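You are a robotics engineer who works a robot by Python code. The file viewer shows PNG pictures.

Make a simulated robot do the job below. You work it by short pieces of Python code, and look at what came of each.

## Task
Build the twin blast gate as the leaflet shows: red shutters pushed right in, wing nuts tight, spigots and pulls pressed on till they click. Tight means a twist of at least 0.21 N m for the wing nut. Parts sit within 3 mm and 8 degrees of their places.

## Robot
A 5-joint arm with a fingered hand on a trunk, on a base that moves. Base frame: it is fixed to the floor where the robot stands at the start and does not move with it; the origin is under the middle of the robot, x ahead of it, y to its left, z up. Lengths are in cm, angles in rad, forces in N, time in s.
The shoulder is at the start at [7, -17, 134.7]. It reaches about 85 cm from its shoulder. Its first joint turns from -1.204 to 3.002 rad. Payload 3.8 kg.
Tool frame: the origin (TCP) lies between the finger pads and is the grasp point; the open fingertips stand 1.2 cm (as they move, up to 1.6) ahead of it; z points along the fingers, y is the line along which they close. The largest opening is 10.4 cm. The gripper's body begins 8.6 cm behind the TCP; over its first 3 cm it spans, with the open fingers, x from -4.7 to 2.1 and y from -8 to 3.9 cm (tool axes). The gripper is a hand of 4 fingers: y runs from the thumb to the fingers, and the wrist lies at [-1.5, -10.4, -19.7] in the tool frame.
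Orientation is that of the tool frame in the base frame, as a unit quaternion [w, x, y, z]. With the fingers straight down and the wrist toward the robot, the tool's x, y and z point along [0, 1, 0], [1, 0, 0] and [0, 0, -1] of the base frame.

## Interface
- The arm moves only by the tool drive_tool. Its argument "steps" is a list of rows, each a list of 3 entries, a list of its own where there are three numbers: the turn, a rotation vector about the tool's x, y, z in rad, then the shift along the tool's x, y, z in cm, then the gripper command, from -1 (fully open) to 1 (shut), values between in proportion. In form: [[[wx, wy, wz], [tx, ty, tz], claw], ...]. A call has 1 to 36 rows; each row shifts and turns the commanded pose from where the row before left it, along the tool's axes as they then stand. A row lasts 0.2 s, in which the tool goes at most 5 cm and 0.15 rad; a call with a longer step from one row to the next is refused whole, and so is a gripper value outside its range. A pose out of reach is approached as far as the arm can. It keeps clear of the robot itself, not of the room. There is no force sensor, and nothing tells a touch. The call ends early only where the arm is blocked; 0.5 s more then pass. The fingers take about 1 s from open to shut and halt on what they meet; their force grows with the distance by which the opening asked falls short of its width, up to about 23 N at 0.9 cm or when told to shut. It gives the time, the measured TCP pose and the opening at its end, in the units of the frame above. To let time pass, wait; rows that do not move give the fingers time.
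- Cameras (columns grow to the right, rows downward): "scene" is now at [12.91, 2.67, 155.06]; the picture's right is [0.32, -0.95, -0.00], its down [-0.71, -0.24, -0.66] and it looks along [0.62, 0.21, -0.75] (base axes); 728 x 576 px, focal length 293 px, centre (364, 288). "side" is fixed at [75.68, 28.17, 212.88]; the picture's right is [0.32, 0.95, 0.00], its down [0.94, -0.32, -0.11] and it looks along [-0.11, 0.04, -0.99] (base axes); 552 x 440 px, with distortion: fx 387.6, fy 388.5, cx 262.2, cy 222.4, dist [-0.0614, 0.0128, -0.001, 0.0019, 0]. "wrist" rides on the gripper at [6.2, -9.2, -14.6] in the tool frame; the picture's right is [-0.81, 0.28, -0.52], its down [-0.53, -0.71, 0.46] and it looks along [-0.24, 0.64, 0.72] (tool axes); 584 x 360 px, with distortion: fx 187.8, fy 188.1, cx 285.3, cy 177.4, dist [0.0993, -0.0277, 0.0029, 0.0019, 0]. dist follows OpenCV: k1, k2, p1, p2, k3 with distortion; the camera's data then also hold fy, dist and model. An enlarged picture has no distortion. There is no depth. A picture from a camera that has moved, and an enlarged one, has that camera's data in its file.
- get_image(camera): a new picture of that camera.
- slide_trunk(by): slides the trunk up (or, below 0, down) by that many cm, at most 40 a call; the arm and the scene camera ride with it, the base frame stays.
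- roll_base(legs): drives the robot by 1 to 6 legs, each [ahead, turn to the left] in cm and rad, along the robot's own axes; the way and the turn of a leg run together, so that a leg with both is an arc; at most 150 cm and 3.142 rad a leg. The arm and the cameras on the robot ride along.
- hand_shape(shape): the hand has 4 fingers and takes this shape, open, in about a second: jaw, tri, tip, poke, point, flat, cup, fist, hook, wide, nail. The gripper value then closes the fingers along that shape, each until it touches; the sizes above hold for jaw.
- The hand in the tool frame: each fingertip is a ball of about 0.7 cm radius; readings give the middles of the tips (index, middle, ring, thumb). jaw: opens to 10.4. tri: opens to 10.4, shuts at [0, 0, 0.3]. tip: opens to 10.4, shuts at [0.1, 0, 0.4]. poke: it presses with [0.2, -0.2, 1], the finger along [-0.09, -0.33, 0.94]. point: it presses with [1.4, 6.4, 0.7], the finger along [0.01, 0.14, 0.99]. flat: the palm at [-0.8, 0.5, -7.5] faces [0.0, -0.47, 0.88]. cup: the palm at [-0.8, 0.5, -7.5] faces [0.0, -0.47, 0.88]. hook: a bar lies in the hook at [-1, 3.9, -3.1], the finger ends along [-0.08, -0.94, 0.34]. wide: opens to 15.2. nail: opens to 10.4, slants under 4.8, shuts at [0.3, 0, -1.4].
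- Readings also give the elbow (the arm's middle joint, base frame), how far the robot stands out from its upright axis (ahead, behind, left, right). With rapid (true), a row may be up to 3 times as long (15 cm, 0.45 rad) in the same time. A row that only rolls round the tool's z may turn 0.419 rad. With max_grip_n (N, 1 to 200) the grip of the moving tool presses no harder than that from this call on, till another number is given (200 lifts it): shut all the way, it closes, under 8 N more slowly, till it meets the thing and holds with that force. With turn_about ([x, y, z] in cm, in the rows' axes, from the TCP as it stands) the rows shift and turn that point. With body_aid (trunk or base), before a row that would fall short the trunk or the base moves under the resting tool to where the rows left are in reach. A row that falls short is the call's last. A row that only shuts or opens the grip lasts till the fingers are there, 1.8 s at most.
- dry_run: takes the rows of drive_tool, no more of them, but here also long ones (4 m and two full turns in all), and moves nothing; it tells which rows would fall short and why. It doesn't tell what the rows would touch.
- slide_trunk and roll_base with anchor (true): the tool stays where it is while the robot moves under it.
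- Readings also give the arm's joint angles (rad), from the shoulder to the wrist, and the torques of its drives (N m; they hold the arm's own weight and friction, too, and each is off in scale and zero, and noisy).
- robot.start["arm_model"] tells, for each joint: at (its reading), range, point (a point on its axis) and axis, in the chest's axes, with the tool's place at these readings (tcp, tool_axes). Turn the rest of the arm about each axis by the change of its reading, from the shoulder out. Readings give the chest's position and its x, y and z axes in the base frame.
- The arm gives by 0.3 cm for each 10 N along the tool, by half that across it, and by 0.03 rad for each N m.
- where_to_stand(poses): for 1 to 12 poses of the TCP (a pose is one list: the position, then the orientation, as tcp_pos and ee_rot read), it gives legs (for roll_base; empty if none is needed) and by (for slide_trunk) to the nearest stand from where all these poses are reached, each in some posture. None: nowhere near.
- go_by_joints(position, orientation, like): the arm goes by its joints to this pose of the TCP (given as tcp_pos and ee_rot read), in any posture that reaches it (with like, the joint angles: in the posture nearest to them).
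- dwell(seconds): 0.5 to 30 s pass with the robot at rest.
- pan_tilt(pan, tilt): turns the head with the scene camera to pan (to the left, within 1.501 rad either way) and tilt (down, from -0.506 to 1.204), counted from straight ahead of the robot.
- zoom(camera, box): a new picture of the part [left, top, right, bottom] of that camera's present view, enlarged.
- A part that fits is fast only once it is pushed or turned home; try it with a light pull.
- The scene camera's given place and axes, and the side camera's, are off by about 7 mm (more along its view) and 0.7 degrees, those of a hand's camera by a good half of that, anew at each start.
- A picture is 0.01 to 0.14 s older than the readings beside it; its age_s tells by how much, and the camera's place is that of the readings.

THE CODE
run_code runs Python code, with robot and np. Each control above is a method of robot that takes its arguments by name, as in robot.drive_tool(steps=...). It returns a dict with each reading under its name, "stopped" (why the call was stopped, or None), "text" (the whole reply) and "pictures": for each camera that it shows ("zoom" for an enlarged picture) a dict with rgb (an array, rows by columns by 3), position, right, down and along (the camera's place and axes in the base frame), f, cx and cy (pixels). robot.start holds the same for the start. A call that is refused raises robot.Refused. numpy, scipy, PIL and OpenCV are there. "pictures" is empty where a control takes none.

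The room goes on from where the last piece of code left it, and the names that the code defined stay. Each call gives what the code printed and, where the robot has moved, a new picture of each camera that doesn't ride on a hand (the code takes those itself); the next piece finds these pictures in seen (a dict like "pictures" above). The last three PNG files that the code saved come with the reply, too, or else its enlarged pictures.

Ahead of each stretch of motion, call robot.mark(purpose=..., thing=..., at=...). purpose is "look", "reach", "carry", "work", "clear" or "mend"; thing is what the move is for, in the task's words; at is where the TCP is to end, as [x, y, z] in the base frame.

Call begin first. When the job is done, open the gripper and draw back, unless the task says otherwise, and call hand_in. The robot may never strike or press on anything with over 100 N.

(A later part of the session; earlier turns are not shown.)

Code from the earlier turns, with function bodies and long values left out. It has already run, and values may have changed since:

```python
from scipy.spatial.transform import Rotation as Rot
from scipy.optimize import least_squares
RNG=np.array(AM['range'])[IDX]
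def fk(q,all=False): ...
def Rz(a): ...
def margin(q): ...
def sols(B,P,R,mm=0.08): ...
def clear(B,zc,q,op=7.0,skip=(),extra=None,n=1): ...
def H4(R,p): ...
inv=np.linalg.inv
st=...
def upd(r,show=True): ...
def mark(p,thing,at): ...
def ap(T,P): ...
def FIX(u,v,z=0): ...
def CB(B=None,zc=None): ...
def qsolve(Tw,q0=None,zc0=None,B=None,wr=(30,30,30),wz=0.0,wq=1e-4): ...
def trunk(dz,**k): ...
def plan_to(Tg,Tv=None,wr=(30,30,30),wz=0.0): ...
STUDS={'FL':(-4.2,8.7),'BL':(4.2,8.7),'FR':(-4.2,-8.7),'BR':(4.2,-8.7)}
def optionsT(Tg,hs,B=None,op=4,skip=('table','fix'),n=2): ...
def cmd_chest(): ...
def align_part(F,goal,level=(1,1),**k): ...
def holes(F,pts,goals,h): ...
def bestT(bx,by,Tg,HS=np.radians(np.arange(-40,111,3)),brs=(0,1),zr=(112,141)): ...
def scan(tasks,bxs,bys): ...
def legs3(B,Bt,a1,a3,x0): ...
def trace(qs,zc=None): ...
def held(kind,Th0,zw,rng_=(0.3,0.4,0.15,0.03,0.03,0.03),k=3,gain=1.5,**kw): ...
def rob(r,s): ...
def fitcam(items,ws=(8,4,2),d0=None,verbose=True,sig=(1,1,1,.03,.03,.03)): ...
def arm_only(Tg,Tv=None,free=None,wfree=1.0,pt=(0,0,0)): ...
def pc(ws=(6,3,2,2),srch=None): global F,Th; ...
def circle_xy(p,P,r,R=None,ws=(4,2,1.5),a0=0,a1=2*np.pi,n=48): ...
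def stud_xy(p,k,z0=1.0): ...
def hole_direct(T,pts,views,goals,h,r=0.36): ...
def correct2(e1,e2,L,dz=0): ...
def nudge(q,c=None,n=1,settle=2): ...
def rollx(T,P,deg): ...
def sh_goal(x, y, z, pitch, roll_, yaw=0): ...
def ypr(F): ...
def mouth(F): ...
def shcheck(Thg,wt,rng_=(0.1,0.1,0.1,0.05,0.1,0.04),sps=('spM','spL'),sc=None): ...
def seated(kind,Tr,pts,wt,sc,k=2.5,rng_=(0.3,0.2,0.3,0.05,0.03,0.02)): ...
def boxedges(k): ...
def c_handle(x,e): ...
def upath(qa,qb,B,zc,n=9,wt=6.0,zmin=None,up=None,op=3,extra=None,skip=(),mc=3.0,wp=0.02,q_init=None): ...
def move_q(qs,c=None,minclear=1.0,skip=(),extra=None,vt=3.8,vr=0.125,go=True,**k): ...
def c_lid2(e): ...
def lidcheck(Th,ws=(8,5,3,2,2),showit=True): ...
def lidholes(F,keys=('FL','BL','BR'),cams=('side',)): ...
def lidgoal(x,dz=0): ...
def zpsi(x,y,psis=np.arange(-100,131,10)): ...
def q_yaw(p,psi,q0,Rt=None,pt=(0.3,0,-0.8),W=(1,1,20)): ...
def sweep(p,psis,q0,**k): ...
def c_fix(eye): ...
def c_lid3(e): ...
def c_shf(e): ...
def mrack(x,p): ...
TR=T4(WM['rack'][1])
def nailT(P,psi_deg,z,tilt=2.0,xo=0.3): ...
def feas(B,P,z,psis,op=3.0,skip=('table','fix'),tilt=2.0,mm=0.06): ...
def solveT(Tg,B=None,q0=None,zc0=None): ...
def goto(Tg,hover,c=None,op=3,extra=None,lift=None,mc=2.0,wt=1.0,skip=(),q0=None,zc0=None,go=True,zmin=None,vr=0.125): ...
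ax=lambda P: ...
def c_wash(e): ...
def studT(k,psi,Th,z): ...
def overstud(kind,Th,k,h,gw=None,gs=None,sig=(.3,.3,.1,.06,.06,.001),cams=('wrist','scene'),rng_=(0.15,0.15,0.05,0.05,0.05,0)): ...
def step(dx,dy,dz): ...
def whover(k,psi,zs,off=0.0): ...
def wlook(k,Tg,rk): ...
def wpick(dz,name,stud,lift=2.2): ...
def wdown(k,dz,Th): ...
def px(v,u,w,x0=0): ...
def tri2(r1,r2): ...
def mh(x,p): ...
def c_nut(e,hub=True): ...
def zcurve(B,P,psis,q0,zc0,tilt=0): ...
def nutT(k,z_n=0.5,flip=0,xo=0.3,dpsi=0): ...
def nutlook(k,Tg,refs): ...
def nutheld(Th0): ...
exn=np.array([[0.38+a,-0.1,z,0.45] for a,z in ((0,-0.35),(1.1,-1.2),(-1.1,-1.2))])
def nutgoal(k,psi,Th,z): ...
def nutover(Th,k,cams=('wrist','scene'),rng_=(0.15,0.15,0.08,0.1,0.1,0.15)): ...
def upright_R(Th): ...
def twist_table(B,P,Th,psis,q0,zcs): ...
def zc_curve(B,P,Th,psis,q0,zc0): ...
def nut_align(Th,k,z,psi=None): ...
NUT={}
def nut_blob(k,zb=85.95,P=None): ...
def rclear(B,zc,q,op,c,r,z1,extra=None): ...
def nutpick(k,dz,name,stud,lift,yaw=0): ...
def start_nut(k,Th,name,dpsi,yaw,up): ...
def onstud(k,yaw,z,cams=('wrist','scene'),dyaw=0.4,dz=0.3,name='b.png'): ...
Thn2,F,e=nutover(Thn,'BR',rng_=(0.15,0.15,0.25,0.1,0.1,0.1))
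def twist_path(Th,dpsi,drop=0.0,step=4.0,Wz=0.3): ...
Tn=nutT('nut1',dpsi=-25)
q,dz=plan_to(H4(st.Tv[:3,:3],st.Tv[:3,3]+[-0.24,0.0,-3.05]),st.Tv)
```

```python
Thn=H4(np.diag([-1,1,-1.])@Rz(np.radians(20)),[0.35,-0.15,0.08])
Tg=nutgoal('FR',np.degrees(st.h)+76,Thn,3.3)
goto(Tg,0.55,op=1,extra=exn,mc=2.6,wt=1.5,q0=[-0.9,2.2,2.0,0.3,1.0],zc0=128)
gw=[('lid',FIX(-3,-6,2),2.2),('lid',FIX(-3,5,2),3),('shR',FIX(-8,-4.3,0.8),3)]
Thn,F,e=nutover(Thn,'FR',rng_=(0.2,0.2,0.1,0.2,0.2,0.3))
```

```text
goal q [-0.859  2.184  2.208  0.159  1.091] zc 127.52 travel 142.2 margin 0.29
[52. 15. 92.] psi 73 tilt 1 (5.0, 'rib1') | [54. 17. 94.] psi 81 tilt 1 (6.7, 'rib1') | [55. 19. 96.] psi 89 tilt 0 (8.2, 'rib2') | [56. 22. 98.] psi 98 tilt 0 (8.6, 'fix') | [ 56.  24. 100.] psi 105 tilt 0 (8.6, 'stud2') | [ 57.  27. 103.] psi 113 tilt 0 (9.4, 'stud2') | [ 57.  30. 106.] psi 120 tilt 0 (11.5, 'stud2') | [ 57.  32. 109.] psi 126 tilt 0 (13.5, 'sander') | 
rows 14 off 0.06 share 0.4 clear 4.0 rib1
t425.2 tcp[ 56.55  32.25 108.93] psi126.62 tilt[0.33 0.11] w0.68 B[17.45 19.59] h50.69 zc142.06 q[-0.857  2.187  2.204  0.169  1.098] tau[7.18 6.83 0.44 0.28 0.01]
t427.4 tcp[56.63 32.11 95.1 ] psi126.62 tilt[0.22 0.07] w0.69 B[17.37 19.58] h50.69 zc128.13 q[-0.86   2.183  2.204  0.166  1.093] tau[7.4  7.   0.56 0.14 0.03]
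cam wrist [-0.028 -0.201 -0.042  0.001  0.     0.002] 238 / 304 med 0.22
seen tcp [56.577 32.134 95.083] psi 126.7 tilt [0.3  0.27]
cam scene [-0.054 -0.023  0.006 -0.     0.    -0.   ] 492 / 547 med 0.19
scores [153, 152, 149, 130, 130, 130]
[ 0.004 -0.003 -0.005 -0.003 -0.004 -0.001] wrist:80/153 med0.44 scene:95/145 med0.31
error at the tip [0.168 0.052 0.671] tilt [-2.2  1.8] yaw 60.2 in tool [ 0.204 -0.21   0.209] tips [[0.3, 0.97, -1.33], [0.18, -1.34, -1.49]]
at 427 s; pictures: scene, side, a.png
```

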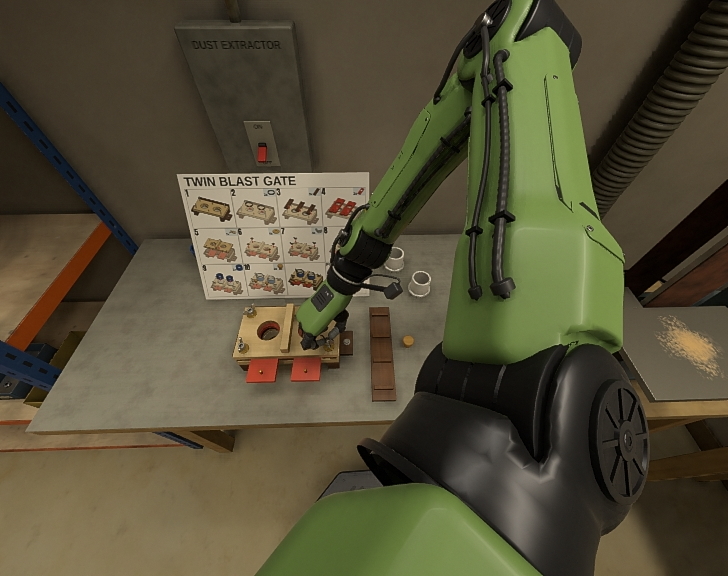

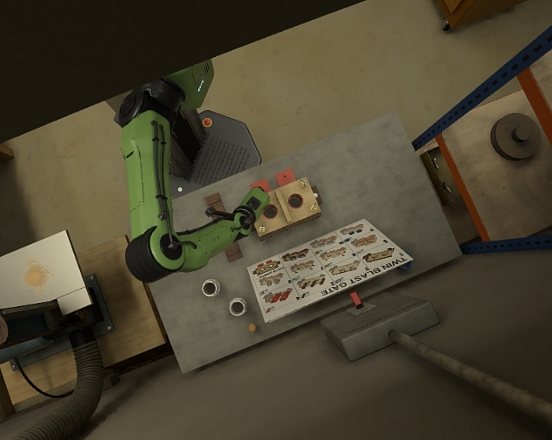

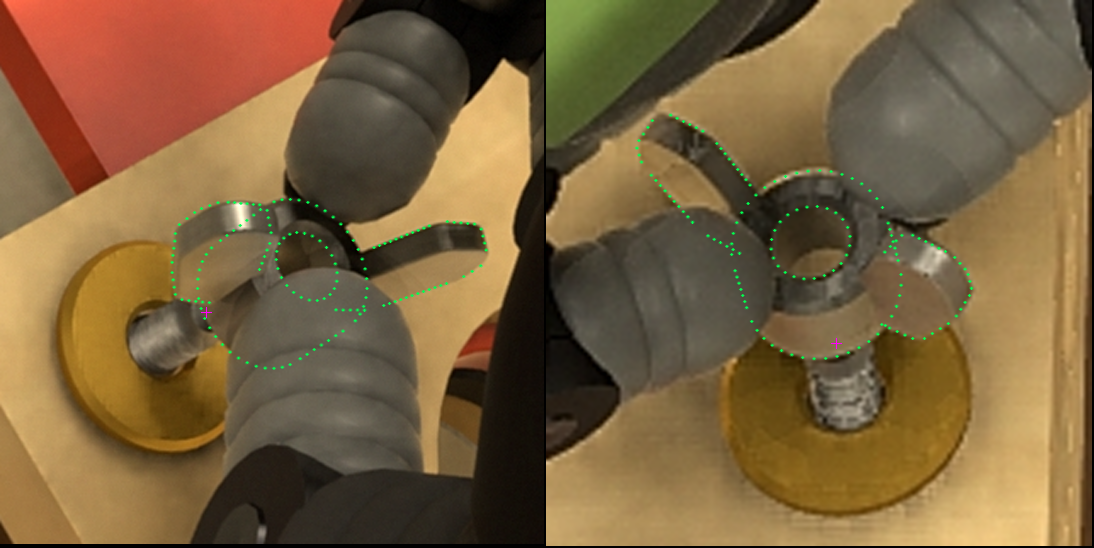

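```python
import inspect,time
step(-0.85*e[0],-0.85*e[1],-e[2]+0.25)
Thn2,F,e=nutover(Thn,'FR')
```

```text
dq [-0.002 -0.001  0.004 -0.005 -0.002] trunk -0.37 err (np.float64(0.0), array([-0.,  0.,  0.]))
t428.1 tcp[56.45 32.22 94.99] psi126.62 tilt[0.18 0.18] w0.69 B[17.37 19.62] h50.69 zc128.08 q[-0.857  2.185  2.211  0.159  1.096] tau[8.13 8.45 0.84 0.37 0.08]
t428.7 tcp[56.46 32.23 94.46] psi126.62 tilt[0.18 0.18] w0.69 B[17.49 19.63] h50.69 zc127.66 q[-0.857  2.183  2.211  0.161  1.096] tau[8.21 8.99 0.82 0.29 0.14]
cam wrist [ 0.003 -0.084 -0.043  0.001  0.     0.002] 218 / 305 med 0.25
seen tcp [56.394 32.148 94.658] psi 126.59 tilt [0.29 0.27]
cam scene [-0.052 -0.034 -0.095  0.     0.001 -0.   ] 488 / 546 med 0.18
scores [137, 134, 134, 134, 134, 131]
[ 0.    -0.    -0.001 -0.    -0.001 -0.   ] wrist:69/153 med0.54 scene:99/145 med0.44
error at the tip [-0.019  0.08   0.248] tilt [-2.1  1.6] yaw 60.1 in tool [ 0.208 -0.205  0.206] tips [[0.3, 0.97, -1.33], [0.18, -1.34, -1.49]]
at 429 s; pictures: scene, side, a.png
```

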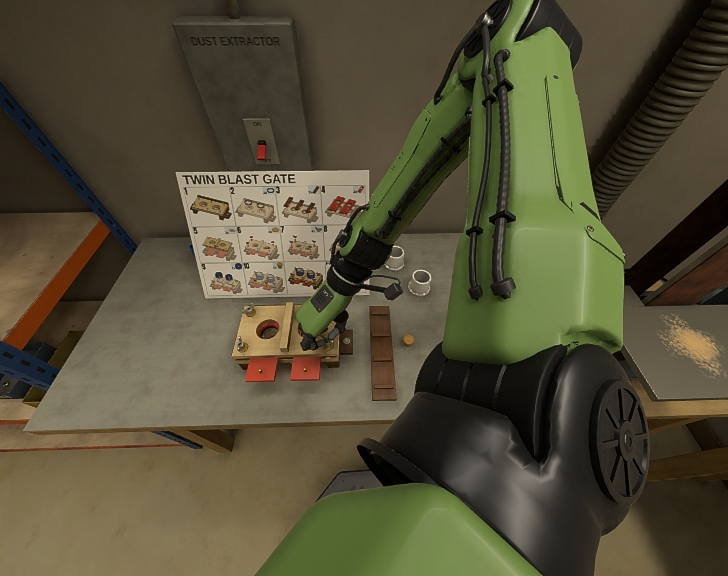

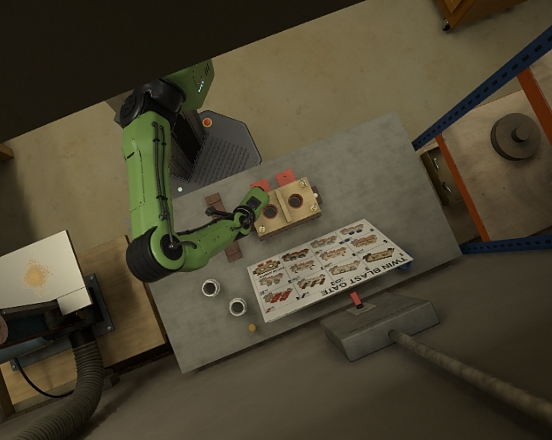

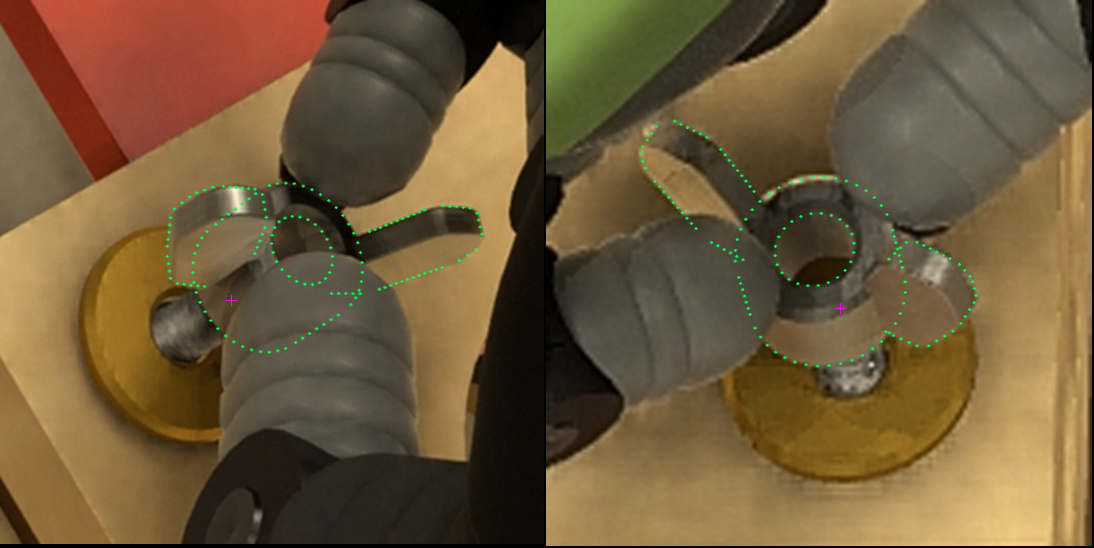

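```python
trunk(-0.8)
Thn3,F,e=nutover(Thn2,'FR')
Q=twist_path(Thn3,-44)
```

```text
t429.4 tcp[56.57 32.06 93.78] psi126.62 tilt[0.15 0.29] w0.72 B[17.48 19.57] h50.67 zc126.99 q[-0.855  2.185  2.211  0.161  1.096] tau[7.28 8.27 0.96 0.3  0.1 ]
cam wrist [-0.068  0.007  0.002  0.001 -0.002  0.001] 198 / 288 med 0.26
seen tcp [56.455 32.123 93.874] psi 126.52 tilt [0.26 0.43]
cam scene [-0.105 -0.06  -0.068 -0.     0.001 -0.001] 493 / 553 med 0.18
scores [140, 139, 139, 138, 137, 136]
[-0.007 -0.003  0.004 -0.002  0.004 -0.   ] wrist:78/151 med0.52 scene:100/145 med0.39
error at the tip [ 0.013  0.006 -0.514] tilt [-0.4 -1. ] yaw 61.9 in tool [ 0.255 -0.229  0.185] tips [[0.42, 0.95, -1.4], [0.28, -1.37, -1.53]]
-4:1.8/-0.04 -8:3.6/-0.08 -12:5.6/-0.13 -16:7.7/-0.19 -20:10.0/-0.24 -24:12.3/-0.30 -28:14.7/-0.35 -32:17.2/-0.41 -36:19.8/-0.46 -40:22.4/-0.52 -44:25.1/-0.56
at 429 s; pictures: scene, side, a.png
```

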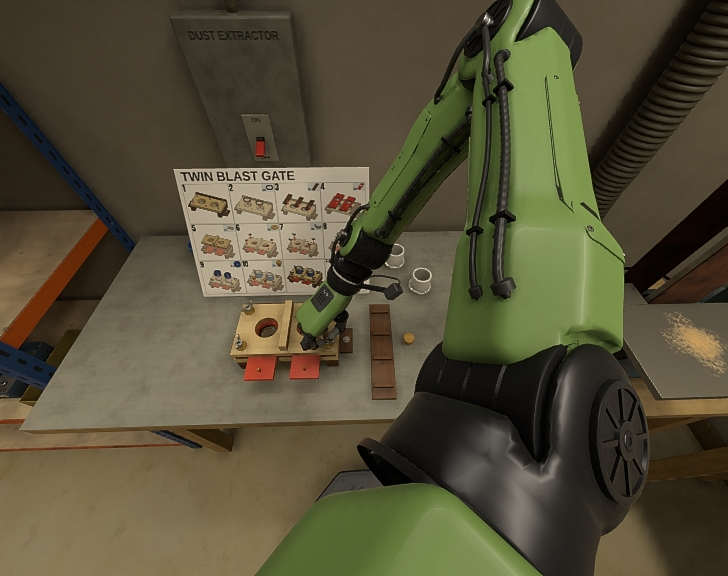

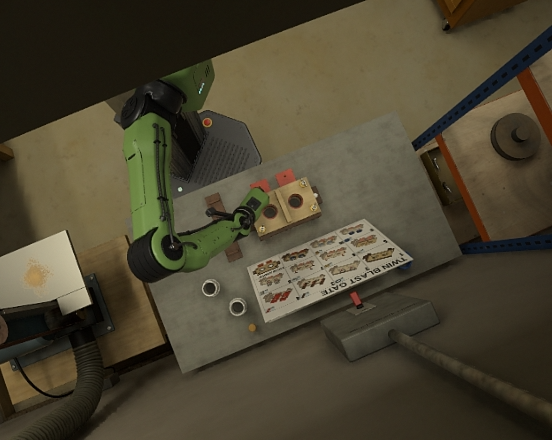

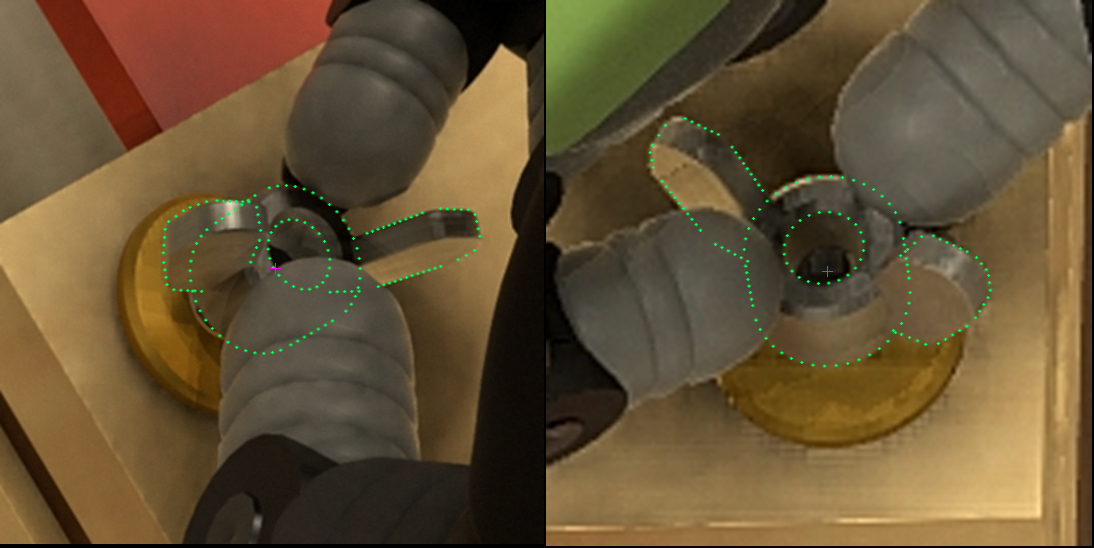

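```python
for q in Q:
    T=fk(q); zt=T[:3,:3].T@np.array([0,0,-1.]); print(q.round(2),np.degrees(zt[:2]).round(1))
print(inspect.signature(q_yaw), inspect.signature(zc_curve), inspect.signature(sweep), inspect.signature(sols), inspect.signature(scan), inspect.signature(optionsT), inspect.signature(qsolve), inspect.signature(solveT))
import glob
src=''.join(open(f).read() for f in sorted(glob.glob('lib*.py'),key=lambda s:int(''.join(c for c in s if c.isdigit()) or 0)))
print(len(src))
import re
def srcof(n):
    ms=list(re.finditer(r'^def '+n+r'\(.*?(?=^\S)',src+'\nX',flags=re.S|re.M))
    return ms[-1].group(0) if ms else None
for n in ['fk','CB','sols','qsolve','solveT','optionsT','scan','q_yaw','zc_curve','path_rows','move_q','upath','clear','spheres','goto','grip','run_rows','fine','nudge','plan_to','cmd_chest','qfit','qpath','dry','turn_to','roll','upright_R']:
    print(srcof(n))
```

```text
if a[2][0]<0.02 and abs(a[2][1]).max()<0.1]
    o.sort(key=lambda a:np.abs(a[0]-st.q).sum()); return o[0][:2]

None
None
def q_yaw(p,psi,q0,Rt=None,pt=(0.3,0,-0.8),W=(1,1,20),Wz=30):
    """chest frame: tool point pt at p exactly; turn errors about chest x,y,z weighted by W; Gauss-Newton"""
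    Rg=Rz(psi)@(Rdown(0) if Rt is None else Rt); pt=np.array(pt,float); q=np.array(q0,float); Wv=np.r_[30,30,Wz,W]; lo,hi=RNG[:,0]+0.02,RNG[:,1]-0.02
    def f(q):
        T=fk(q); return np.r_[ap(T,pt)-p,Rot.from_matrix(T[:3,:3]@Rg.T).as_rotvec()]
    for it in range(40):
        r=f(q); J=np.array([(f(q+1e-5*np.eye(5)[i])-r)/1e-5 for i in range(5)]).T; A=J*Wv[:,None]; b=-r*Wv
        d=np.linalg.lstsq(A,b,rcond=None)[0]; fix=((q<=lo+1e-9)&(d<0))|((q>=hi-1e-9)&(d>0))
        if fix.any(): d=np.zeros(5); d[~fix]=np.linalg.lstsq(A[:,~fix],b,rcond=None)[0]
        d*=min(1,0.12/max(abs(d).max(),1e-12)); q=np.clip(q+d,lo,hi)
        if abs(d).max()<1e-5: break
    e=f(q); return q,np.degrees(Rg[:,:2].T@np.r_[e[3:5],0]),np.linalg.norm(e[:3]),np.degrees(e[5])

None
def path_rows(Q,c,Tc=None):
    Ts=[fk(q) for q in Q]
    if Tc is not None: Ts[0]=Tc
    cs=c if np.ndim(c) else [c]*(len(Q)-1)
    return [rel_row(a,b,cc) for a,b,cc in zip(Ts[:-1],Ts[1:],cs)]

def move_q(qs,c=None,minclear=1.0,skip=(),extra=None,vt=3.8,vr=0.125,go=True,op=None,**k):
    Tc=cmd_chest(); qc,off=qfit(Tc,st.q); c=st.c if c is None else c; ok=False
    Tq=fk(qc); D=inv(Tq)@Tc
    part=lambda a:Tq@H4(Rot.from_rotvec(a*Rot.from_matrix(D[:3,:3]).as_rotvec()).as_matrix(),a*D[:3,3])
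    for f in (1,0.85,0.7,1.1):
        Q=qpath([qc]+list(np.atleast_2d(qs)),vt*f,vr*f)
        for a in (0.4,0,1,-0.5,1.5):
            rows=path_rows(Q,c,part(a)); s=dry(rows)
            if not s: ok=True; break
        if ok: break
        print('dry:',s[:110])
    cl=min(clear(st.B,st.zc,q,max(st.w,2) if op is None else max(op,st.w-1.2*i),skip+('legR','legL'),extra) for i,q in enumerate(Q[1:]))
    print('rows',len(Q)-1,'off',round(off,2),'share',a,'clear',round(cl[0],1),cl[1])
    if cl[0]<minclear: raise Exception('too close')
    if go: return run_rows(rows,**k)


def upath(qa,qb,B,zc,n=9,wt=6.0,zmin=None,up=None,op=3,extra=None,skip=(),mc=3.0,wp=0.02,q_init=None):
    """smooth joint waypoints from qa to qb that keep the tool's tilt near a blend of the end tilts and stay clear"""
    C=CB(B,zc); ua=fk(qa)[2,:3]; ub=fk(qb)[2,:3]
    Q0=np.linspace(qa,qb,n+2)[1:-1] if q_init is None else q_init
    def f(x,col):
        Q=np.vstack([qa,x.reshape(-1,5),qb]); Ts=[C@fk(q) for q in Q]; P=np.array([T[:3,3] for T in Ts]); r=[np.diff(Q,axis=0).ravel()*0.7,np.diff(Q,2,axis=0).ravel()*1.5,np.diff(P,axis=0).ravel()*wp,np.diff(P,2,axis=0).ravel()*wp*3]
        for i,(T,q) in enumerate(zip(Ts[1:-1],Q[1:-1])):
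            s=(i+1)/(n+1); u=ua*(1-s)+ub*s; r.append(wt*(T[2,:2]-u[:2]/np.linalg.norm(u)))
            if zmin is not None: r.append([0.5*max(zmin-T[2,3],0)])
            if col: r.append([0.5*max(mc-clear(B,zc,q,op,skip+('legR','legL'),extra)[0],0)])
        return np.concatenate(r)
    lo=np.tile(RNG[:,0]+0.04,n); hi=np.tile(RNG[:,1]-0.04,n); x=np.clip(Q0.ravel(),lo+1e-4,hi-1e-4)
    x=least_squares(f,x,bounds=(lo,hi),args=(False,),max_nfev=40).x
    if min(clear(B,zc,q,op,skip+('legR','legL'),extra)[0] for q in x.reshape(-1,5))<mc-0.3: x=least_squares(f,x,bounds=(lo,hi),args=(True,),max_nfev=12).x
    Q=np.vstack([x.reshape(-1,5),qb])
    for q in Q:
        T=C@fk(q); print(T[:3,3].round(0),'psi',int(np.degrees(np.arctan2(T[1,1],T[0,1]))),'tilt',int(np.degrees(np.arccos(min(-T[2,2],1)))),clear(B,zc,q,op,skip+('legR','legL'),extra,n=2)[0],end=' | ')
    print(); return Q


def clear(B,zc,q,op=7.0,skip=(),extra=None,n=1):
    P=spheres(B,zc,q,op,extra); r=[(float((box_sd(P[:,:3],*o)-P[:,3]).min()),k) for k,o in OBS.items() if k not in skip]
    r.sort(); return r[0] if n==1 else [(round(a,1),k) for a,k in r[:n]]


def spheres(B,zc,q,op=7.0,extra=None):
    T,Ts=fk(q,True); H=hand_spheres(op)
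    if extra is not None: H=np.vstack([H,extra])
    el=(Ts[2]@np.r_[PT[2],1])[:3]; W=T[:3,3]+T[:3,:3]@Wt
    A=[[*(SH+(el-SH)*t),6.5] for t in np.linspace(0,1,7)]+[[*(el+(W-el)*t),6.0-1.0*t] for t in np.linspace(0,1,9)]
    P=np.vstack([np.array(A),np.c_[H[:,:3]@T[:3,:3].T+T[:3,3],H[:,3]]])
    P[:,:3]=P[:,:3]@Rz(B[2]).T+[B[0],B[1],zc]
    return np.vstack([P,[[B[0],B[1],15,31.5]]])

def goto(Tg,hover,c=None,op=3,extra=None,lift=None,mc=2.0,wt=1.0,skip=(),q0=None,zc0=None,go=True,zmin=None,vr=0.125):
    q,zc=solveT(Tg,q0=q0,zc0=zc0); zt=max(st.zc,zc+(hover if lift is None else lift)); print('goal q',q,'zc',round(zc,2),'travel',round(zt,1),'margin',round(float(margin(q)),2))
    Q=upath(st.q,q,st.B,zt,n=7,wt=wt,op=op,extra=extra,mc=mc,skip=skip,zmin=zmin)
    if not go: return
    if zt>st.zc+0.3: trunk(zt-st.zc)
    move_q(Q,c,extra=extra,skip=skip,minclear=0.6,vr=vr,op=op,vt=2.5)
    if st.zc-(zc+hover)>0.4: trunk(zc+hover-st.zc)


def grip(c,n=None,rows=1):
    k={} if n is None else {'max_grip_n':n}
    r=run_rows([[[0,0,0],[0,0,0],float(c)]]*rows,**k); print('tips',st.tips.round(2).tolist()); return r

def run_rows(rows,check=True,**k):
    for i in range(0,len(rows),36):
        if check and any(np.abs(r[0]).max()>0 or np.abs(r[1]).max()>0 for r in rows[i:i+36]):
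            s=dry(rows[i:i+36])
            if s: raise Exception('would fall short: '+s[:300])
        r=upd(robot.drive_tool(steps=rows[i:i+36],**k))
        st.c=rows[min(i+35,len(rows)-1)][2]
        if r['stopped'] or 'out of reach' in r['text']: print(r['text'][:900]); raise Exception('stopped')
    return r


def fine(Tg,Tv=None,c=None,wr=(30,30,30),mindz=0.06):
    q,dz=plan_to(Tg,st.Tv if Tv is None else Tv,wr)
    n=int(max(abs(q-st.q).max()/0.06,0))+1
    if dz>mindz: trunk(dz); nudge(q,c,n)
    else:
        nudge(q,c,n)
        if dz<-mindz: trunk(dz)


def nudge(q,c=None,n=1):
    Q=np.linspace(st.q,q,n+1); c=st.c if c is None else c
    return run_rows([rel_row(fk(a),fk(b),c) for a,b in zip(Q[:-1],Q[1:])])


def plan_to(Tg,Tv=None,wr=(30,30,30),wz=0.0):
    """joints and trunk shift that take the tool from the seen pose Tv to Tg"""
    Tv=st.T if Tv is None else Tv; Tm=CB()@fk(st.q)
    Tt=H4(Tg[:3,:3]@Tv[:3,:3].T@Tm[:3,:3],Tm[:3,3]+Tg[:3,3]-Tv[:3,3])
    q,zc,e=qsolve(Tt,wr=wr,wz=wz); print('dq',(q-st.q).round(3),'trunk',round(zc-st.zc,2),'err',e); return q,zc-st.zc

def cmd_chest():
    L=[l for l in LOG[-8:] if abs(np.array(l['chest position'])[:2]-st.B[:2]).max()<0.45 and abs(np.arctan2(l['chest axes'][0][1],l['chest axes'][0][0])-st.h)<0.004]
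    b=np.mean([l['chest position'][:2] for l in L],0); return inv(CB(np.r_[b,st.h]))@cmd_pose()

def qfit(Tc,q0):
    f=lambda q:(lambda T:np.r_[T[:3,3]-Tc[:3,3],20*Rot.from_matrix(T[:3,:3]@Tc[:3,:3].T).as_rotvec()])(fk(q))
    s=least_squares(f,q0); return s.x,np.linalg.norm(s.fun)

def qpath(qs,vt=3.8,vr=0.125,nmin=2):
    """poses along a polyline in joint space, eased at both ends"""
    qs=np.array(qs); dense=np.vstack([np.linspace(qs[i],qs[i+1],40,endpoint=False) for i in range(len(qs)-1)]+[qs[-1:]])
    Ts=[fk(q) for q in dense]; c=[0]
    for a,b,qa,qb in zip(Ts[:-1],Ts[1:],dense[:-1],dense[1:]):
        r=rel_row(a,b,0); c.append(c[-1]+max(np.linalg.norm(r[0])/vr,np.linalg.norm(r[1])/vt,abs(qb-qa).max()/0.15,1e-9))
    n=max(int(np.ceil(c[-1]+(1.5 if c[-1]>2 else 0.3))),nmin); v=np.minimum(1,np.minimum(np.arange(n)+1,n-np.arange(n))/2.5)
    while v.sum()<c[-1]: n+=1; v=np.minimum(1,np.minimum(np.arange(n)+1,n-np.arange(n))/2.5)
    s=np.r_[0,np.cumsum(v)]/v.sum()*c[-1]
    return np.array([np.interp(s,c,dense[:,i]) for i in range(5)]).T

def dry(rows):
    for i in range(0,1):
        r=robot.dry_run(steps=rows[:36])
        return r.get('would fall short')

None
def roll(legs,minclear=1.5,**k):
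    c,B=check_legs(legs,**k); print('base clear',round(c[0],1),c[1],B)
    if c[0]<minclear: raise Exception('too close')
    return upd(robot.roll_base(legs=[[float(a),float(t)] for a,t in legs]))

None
at 429 s; pictures: none, as the robot has not moved
```

```python
for q in Q:
    T=fk(q); zt=T[:3,:3].T@np.array([0,0,-1.]); print(q.round(2),np.degrees(zt[:2]).round(1))
for n in ['fk','CB','sols','qsolve','solveT','hand_spheres','rel_row','cmd_pose','look','zv','onstud','claw']:
    print(srcof(n))
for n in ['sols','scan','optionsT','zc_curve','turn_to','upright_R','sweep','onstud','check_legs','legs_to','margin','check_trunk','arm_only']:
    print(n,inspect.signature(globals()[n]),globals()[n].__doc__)
print(robot.start['arm_model'])
```

```text
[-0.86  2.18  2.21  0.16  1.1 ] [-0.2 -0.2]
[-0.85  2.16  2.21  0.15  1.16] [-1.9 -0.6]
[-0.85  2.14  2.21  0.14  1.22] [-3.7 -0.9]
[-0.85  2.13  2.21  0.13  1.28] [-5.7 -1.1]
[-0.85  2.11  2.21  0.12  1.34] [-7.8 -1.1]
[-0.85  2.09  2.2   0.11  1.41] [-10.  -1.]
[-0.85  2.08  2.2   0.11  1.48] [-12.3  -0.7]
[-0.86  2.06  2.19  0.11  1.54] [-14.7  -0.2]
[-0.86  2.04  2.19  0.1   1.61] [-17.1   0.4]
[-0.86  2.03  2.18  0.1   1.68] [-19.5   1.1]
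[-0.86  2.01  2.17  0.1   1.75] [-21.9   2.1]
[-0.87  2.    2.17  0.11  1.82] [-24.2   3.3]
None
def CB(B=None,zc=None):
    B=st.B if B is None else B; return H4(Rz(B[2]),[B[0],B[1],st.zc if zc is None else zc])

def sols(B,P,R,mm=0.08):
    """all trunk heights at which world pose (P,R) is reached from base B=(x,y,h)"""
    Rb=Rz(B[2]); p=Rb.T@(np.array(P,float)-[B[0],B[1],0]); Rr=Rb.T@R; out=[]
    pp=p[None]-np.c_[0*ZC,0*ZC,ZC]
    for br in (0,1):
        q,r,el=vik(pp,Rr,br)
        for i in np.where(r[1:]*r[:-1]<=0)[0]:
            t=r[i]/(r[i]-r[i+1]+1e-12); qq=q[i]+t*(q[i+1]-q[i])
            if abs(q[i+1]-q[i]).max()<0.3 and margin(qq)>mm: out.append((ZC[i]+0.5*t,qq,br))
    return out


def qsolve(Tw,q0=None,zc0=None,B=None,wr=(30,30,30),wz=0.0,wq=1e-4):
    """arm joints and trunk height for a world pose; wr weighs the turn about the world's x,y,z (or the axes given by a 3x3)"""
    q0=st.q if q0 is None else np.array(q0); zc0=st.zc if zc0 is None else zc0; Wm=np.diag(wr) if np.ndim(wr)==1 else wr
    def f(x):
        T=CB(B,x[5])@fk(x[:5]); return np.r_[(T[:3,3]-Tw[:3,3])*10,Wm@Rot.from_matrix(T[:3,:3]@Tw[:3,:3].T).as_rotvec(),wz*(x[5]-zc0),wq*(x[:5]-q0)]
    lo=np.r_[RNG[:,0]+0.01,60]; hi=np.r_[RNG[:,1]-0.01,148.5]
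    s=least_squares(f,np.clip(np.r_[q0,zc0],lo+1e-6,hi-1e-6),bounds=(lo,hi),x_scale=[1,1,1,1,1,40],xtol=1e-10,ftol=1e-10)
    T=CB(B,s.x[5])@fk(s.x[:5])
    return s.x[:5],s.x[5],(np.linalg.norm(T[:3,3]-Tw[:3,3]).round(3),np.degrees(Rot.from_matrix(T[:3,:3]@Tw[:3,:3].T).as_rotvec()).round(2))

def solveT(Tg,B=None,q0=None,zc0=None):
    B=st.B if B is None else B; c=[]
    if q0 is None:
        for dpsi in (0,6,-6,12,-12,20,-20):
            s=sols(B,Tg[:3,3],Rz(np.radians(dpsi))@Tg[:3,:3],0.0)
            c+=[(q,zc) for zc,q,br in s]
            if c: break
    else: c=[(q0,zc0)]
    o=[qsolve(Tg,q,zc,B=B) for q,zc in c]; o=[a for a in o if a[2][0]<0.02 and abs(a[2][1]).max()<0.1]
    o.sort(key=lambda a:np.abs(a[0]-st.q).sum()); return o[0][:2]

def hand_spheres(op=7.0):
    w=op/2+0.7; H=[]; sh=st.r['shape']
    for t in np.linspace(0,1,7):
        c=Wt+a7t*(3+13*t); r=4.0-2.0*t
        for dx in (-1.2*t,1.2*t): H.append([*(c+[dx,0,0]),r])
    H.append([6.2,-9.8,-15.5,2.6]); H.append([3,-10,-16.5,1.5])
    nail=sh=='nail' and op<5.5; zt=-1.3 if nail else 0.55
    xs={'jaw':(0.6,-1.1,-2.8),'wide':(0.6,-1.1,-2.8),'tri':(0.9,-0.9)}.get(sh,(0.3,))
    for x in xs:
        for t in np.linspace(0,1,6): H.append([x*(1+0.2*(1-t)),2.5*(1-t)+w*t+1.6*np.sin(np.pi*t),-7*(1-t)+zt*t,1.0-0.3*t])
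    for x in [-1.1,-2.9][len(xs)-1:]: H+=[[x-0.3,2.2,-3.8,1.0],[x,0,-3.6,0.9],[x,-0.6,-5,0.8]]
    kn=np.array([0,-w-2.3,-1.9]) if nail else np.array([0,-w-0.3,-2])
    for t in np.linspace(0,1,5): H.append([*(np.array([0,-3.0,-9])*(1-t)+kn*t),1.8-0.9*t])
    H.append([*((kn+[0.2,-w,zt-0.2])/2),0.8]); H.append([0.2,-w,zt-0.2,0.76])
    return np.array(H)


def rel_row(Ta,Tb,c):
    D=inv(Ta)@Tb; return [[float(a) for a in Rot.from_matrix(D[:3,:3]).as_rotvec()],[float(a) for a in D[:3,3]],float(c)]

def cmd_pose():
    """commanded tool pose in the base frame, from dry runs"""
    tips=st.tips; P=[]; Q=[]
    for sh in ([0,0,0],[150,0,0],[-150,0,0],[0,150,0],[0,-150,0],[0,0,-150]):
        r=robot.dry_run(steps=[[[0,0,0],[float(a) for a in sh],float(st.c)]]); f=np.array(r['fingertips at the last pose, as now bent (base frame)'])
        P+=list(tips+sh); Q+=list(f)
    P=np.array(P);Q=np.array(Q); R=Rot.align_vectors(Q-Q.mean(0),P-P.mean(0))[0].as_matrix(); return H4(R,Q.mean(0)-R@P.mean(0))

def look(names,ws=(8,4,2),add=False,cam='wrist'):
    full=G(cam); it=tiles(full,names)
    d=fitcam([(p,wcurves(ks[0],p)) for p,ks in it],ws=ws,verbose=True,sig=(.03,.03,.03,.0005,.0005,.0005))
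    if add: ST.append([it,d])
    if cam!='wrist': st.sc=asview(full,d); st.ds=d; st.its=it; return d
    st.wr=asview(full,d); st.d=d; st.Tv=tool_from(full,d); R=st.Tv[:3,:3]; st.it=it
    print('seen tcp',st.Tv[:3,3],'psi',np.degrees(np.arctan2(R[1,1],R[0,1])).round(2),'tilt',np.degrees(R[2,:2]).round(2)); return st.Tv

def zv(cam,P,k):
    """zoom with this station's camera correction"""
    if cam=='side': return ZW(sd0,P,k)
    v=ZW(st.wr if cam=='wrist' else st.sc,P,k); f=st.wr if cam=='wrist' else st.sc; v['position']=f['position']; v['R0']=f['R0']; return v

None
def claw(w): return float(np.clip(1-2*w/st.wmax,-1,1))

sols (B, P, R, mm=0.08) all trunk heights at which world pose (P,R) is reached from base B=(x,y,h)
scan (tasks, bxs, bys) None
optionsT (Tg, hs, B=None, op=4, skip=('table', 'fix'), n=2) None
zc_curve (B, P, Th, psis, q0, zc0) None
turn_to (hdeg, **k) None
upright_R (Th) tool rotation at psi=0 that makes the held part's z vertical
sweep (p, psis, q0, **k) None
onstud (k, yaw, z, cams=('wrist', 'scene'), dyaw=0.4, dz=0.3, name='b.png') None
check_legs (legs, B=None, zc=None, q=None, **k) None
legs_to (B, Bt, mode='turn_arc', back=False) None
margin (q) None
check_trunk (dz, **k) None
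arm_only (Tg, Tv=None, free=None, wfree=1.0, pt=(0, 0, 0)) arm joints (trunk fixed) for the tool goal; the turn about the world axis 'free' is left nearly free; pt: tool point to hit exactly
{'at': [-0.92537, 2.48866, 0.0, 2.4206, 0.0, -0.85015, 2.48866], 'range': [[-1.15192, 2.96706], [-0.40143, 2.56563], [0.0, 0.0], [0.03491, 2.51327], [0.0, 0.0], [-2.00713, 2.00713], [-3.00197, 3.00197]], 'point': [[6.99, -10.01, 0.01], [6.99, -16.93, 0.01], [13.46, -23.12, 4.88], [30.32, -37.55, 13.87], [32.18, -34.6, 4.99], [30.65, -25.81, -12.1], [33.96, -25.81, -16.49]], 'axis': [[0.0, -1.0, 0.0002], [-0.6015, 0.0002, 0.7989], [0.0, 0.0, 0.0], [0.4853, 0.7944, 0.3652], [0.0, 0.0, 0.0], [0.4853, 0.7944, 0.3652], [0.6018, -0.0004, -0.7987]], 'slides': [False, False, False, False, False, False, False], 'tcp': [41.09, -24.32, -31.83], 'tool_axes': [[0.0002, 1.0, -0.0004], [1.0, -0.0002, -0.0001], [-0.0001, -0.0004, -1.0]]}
at 429 s; pictures: none, as the robot has not moved
```

```python
start_nut('FR',Thn3,'fourth wing nut',-28,62,4.0)
print(NUT)
```

```text
-4:1.8/-0.04 -8:3.6/-0.08 -12:5.6/-0.13 -16:7.7/-0.19 -20:10.0/-0.24 -24:12.3/-0.30 -28:14.7/-0.35
(2.075469317640669, 'nutBR')
t431.1 tcp[56.44 32.06 93.63] psi98.62 tilt[14.34  0.4 ] w0.9 B[17.4  19.46] h50.67 zc127.16 q[-0.855  2.061  2.194  0.099  1.539] tau[ 4.83  8.6   1.77 -0.01  0.07]
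t432.6 tcp[56.36 32.06 93.35] psi98.66 tilt[14.47  0.07] w2.54 B[17.43 19.61] h50.69 zc127.01 q[-0.862  2.054  2.199  0.091  1.534] tau[6.5  8.11 0.57 0.26 0.05]
tips [[0.23, 1.84, -1.35], [-0.85, -0.32, -4.83], [-2.52, -0.65, -5.54], [0.23, -2.16, -1.52]]
t433.7 tcp[56.38 32.   97.4 ] psi98.66 tilt[14.47  0.07] w2.53 B[17.38 19.56] h50.68 zc130.81 q[-0.86   2.058  2.201  0.089  1.536] tau[6.69 8.69 1.15 0.34 0.05]
cam wrist [-0.011 -0.018  0.11   0.001  0.     0.001] 318 / 400 med 0.2
seen tcp [56.387 32.053 97.367] psi 98.49 tilt [14.33  0.35]
cam scene [-0.03  -0.026 -0.043 -0.     0.    -0.   ] 513 / 594 med 0.19
scores [136, 136, 136, 136, 133, 133]
[ 0. -0. -0.  0.  0. -0.] wrist:50/145 med0.70 scene:111/140 med0.33
FR nut z 2.765 gap 0.425 yaw 42.6
{'BL': (np.float64(2.834763062802182), np.float64(-36.426902419013075)), 'FL': (np.float64(2.836726596607349), np.float64(10.29198181630594)), 'BR': (np.float64(2.7633900621409424), np.float64(-34.099609327969304)), 'FR': (np.float64(2.7648486115926545), np.float64(42.55145831372168))}
at 434 s; pictures: scene, side, b.png
```

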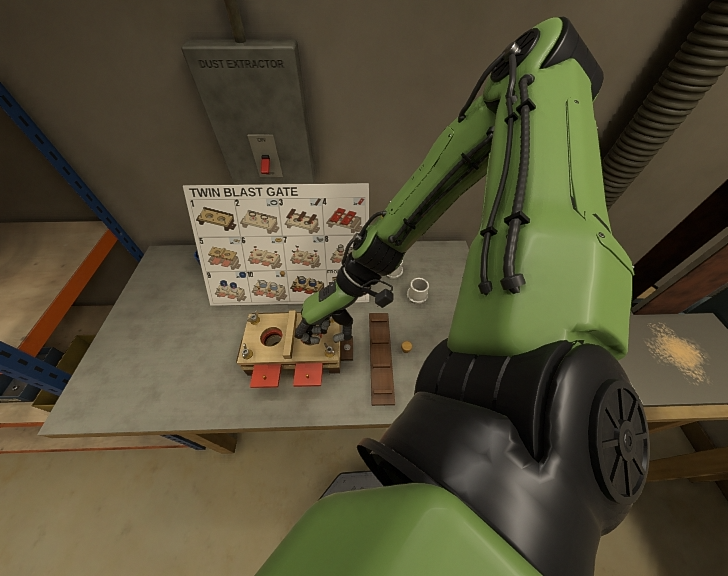

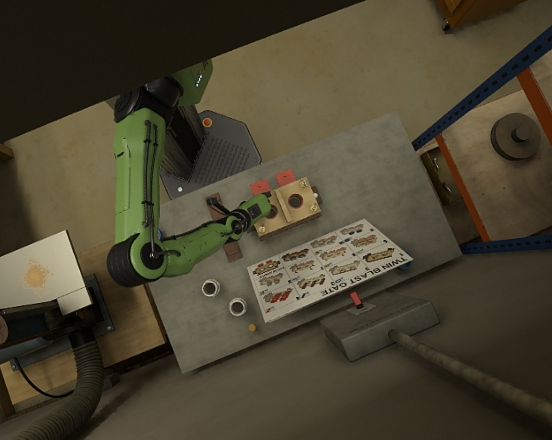

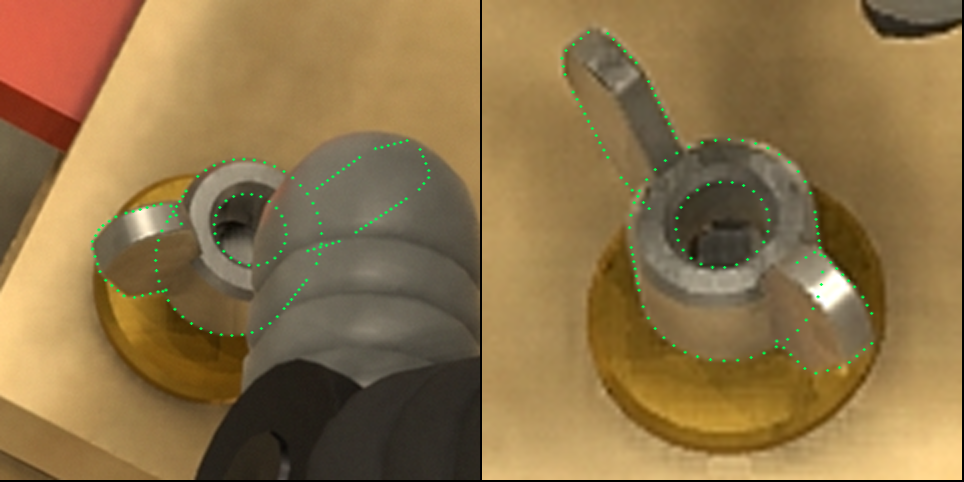

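```python
PK=np.array([0.26,0.03,0.34]); FD=np.array([-0.09,-0.33,0.94]); FD/=np.linalg.norm(FD)
def jac(q,pt=PK):
    T=fk(q); J=np.zeros((6,5))
    for i in range(5):
        T2=fk(q+1e-5*np.eye(5)[i]); J[:3,i]=(ap(T2,pt)-ap(T,pt))/1e-5; J[3:,i]=Rot.from_matrix(T2[:3,:3]@T[:3,:3].T).as_rotvec()/1e-5
    return J
def wob(q):
    J=jac(q); n=np.linalg.svd(J.T)[2][-1]; return np.degrees(np.linalg.norm(n[:2])/np.linalg.norm(n[3:])), n[3:]/np.linalg.norm(n[3:])
def q_point(p,q0,d=(0,0,-1),w=10):
    f=lambda q:(lambda T:np.r_[ap(T,PK)-p,w*(T[:3,:3]@FD-d),0.01*(q-q0)])(fk(q))
    s=least_squares(f,np.clip(q0,RNG[:,0]+0.11,RNG[:,1]-0.11),bounds=(RNG[:,0]+0.1,RNG[:,1]-0.1),max_nfev=40); T=fk(s.x)
    return s.x,np.linalg.norm(ap(T,PK)-p),np.degrees(np.arccos(min(1,-(T[:3,:3]@FD)[2])))
t0=time.time()
for k in ['FR','FL']:
    P=FIX(*STUDS[k],4.0)
    for h in (20,35,50,65,80,95):
        B=np.r_[st.B[:2],np.radians(h)]
        for zc in (115,125,135,145):
            p=ap(inv(CB(B,zc)),P); o=[]
            for q0 in ([-0.5,0.4,1.8,-0.3,0.3],[-0.86,2.1,2.2,0.1,1.5]):
                q,ep,tl=q_point(p,np.array(q0,float))
                if ep<0.5 and tl<15:
                    T=CB(B,zc)@fk(q); o.append(f"q{q.round(1)} tilt{tl:.0f} psi{np.degrees(np.arctan2(T[1,1],T[0,1])):.0f} wob{wob(q)[0]:.1f} z{abs(wob(q)[1][2]):.1f}")
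            if o: print(k,h,zc,' || '.join(sorted(set(o))))
print(time.time()-t0)
```

```text
FR 35 135 q[-0.5 -0.1  2.4 -0.9 -0. ] tilt0 psi31 wob0.4 z0.8
FR 35 145 q[-0.5 -0.1  2.  -0.6  0. ] tilt0 psi30 wob0.3 z0.8
FR 50 115 q[-0.6  2.2  2.   1.   1.1] tilt0 psi147 wob3.3 z0.6
FR 50 125 q[-0.8  1.9  2.1  0.6  1.1] tilt0 psi124 wob3.6 z0.6
FR 50 135 q[-0.7  0.6  2.4 -0.7  0.7] tilt0 psi50 wob1.8 z0.5
FR 50 145 q[-0.6  0.3  2.1 -0.4  0.4] tilt0 psi46 wob0.6 z0.8
FR 65 135 q[-1.1  1.7  1.8  0.7  0.7] tilt1 psi137 wob2.0 z0.4
FR 65 145 q[-0.9  0.9  1.9  0.1  0.7] tilt0 psi82 wob2.1 z0.7
FR 80 145 q[-1.1  1.1  1.6  0.7  0.7] tilt3 psi115 wob0.8 z0.7
FL 50 125 q[-0.  -0.2  2.4 -1.4 -0.1] tilt0 psi52 wob1.1 z0.8
FL 50 135 q[-0.2 -0.2  2.2 -1.  -0.1] tilt0 psi49 wob0.8 z0.8
FL 50 145 q[-0.2 -0.1  1.9 -0.6 -0.1] tilt0 psi48 wob0.6 z0.8
FL 65 115 q[-0.5  2.   2.1  0.4  1.5] tilt0 psi122 wob4.5 z0.8
FL 65 135 q[-0.3  0.3  2.3 -1.   0.5] tilt0 psi55 wob0.6 z0.7
FL 65 145 q[-0.4  0.2  1.9 -0.6  0.4] tilt0 psi56 wob0.5 z0.8
FL 80 115 q[-0.8  2.3  1.5  1.5  0.8] tilt4 psi-168 wob2.7 z0.0
FL 80 125 q[-0.9  2.   1.6  1.1  0.9] tilt0 psi165 wob2.4 z0.4
FL 80 135 q[-0.8  1.5  1.9  0.4  1. ] tilt0 psi121 wob3.4 z0.7
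FL 80 145 q[-0.6  0.7  1.9 -0.2  0.8] tilt0 psi78 wob1.4 z0.6
FL 95 135 q[-1.1  1.6  1.4  1.1  0.7] tilt3 psi161 wob1.5 z0.4
FL 95 145 q[-0.9  1.1  1.5  0.5  0.8] tilt0 psi122 wob1.5 z0.8
3.417194366455078
at 434 s; pictures: none, as the robot has not moved
```

```python
for zc in (138,141,144):
    for k in ['FR','BR','BL','FL']:
        P=FIX(*STUDS[k],4.0); p=ap(inv(CB(st.B,zc)),P); q,ep,tl=q_point(p,np.array([-0.5,0.2,2.0,-0.5,0.3])); T=CB(st.B,zc)@fk(q)
        print(zc,k,q.round(2),round(ep,2),round(tl,1),'psi',np.degrees(np.arctan2(T[1,1],T[0,1])).round(0),'wob',wob(q)[0].round(1),clear(st.B,zc,q,0,('nut'+k,'legR','legL','fix','stud0','stud1','stud2','stud3'),n=2))
mark('reach','wing nuts',FIX(*STUDS['FR'],7.0))
trunk(143-st.zc)
r=upd(robot.hand_shape(shape='poke')); st.c=-1
print(r['text']); print(st.tips)
```

```text
138 FR [-0.69  0.54  2.31 -0.61  0.61] 0.0 0.0 psi 50.0 wob 1.5 [(4.1, 'nutBR'), (4.7, 'shR')]
138 BR [-0.53  0.68  2.17 -0.67  0.82] 0.0 0.0 psi 42.0 wob 1.1 [(3.5, 'nutFR'), (4.3, 'rail')]
138 BL [-0.06  0.05  1.95 -0.91  0.17] 0.0 0.0 psi 44.0 wob 0.8 [(3.6, 'nutFL'), (4.3, 'handle')]
138 FL [-0.22 -0.15  2.1  -0.89 -0.06] 0.0 0.0 psi 49.0 wob 0.7 [(3.2, 'pinL'), (3.4, 'shL')]
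141 FR [-0.67  0.45  2.21 -0.54  0.53] 0.0 0.0 psi 48.0 wob 1.1 [(4.1, 'nutBR'), (4.7, 'shR')]
141 BR [-0.51  0.59  2.07 -0.59  0.73] 0.0 0.0 psi 42.0 wob 0.9 [(3.5, 'nutFR'), (4.3, 'rail')]
141 BL [-0.07  0.05  1.86 -0.8   0.17] 0.0 0.0 psi 44.0 wob 0.7 [(3.6, 'nutFL'), (4.3, 'handle')]
141 FL [-0.24 -0.14  2.   -0.78 -0.05] 0.0 0.0 psi 49.0 wob 0.6 [(3.1, 'pinL'), (3.4, 'shL')]
144 FR [-0.65  0.38  2.1  -0.46  0.47] 0.0 0.0 psi 47.0 wob 0.8 [(4.1, 'nutBR'), (4.7, 'shR')]
144 BR [-0.49  0.52  1.97 -0.51  0.66] 0.0 0.0 psi 42.0 wob 0.8 [(3.5, 'nutFR'), (4.3, 'rail')]
144 BL [-0.08  0.05  1.76 -0.7   0.16] 0.0 0.0 psi 44.0 wob 0.7 [(3.6, 'nutFL'), (4.3, 'handle')]
144 FL [-0.24 -0.12  1.9  -0.68 -0.04] 0.0 0.0 psi 48.0 wob 0.6 [(3.1, 'pinL'), (3.4, 'shL')]
t435.7 tcp[ 56.41  31.93 109.57] psi98.65 tilt[14.46  0.18] w2.53 B[17.4  19.63] h50.69 zc143.19 q[-0.862  2.054  2.197  0.093  1.532] tau[6.76 8.67 0.6  0.25 0.07]
t437.3 tcp[ 56.39  31.95 109.61] psi98.65 tilt[14.46  0.18] w0.0 B[17.38 19.62] h50.69 zc143.19 q[-0.862  2.054  2.197  0.093  1.534] tau[7.4  8.7  0.63 0.19 0.03]
time_s: 437.3
tcp_pos: [56.39, 31.95, 109.61]
ee_rot: [-0.127, -0.075, 0.989, -0.008]
grip_width: 0.0
shape: poke
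fingertips: [[0.18, 0.61, 0.49], [-0.95, -0.32, -4.47], [-2.52, -0.68, -5.15], [1.12, -0.04, -3.86]]
joint angles: [-0.862, 2.054, 0.0, 2.197, 0.0, 0.093, 1.534]
joint torques: [7.4, 8.7, -0.23, 0.63, 0.01, 0.19, 0.03]
elbow: [67.17, 6.15, 151.15]
trunk travel left (down, up): [-88.4, 5.6]
robot x, y, heading: [17.64, 19.58, 0.884]
stands out: [41.4, 27.2, 30.9, 55.0]
chest position: [17.38, 19.62, 143.19]
chest axes: [[0.6336, 0.7737, 0.0], [-0.7737, 0.6336, 0.0003], [0.0002, -0.0002, 1.0]]
head pan, tilt: [-0.85, 0.901]
[[ 0.18  0.61  0.49]
 [-0.95 -0.32 -4.47]
 [-2.52 -0.68 -5.15]
 [ 1.12 -0.04 -3.86]]
at 437 s; pictures: scene, side
```

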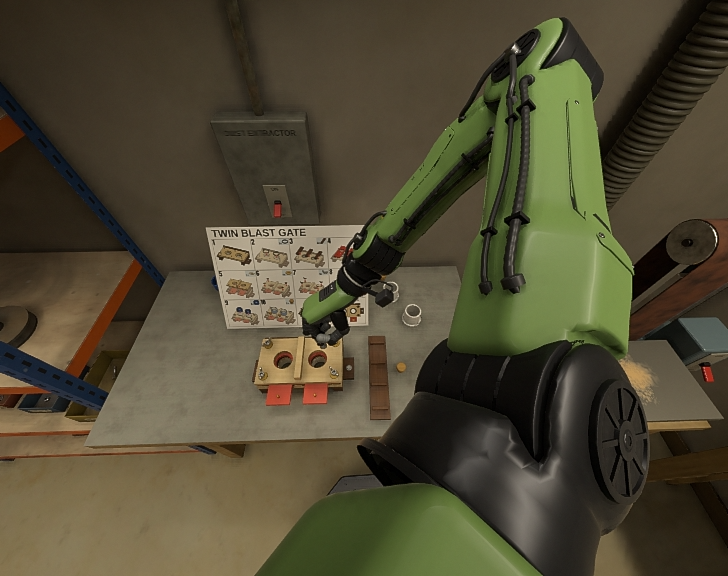

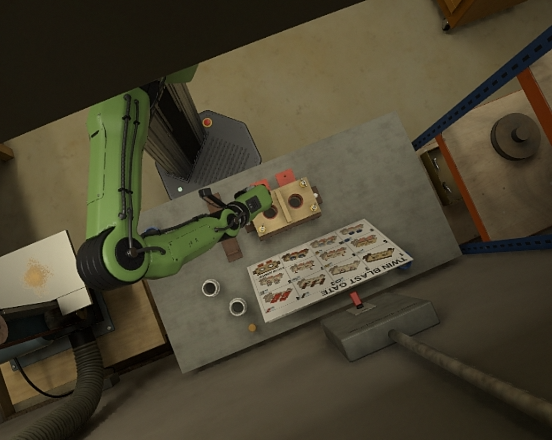

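```python
PK=st.tips[0].copy(); FD=np.array([-0.09,-0.27,0.96]); FD/=np.linalg.norm(FD)
def ring(k,ang,r,z): return FIX(STUDS[k][0]+r*np.cos(np.radians(ang)),STUDS[k][1]+r*np.sin(np.radians(ang)),z)
P=ring('FR',122,1.5,NUT['FR'][0]+1.4+3.0); q,ep,tl=q_point(ap(inv(CB()),P),np.array([-0.65,0.38,2.1,-0.46,0.47])); print(q,ep,tl)
Q=upath(st.q,q,st.B,st.zc,n=7,wt=1.0,op=0,mc=2.0,zmin=100)
mark('reach','front right wing nut',(CB()@fk(q))[:3,3])
move_q(Q,-1,op=0,vt=2.5,go=False)
```

```text
[-0.641  0.353  2.289 -0.726  0.468] 1.740098890909654e-06 3.859963436854065e-05
[ 56.  31. 107.] psi 90 tilt 13 (10.6, 'nutFR') | [ 56.  30. 105.] psi 82 tilt 13 (8.7, 'nutFR') | [ 56.  28. 104.] psi 74 tilt 13 (7.2, 'nutFR') | [ 56.  28. 103.] psi 66 tilt 14 (6.2, 'nutFR') | [ 56.  28. 102.] psi 59 tilt 15 (5.3, 'nutFR') | [ 56.  29. 101.] psi 53 tilt 16 (4.4, 'nutFR') | [ 56.  30. 100.] psi 48 tilt 17 (3.2, 'nutFR') | [55. 32. 98.] psi 45 tilt 16 (1.5, 'nutFR') | 
rows 13 off 0.03 share 0.4 clear 1.5 nutFR
at 437 s; pictures: scene, side
```

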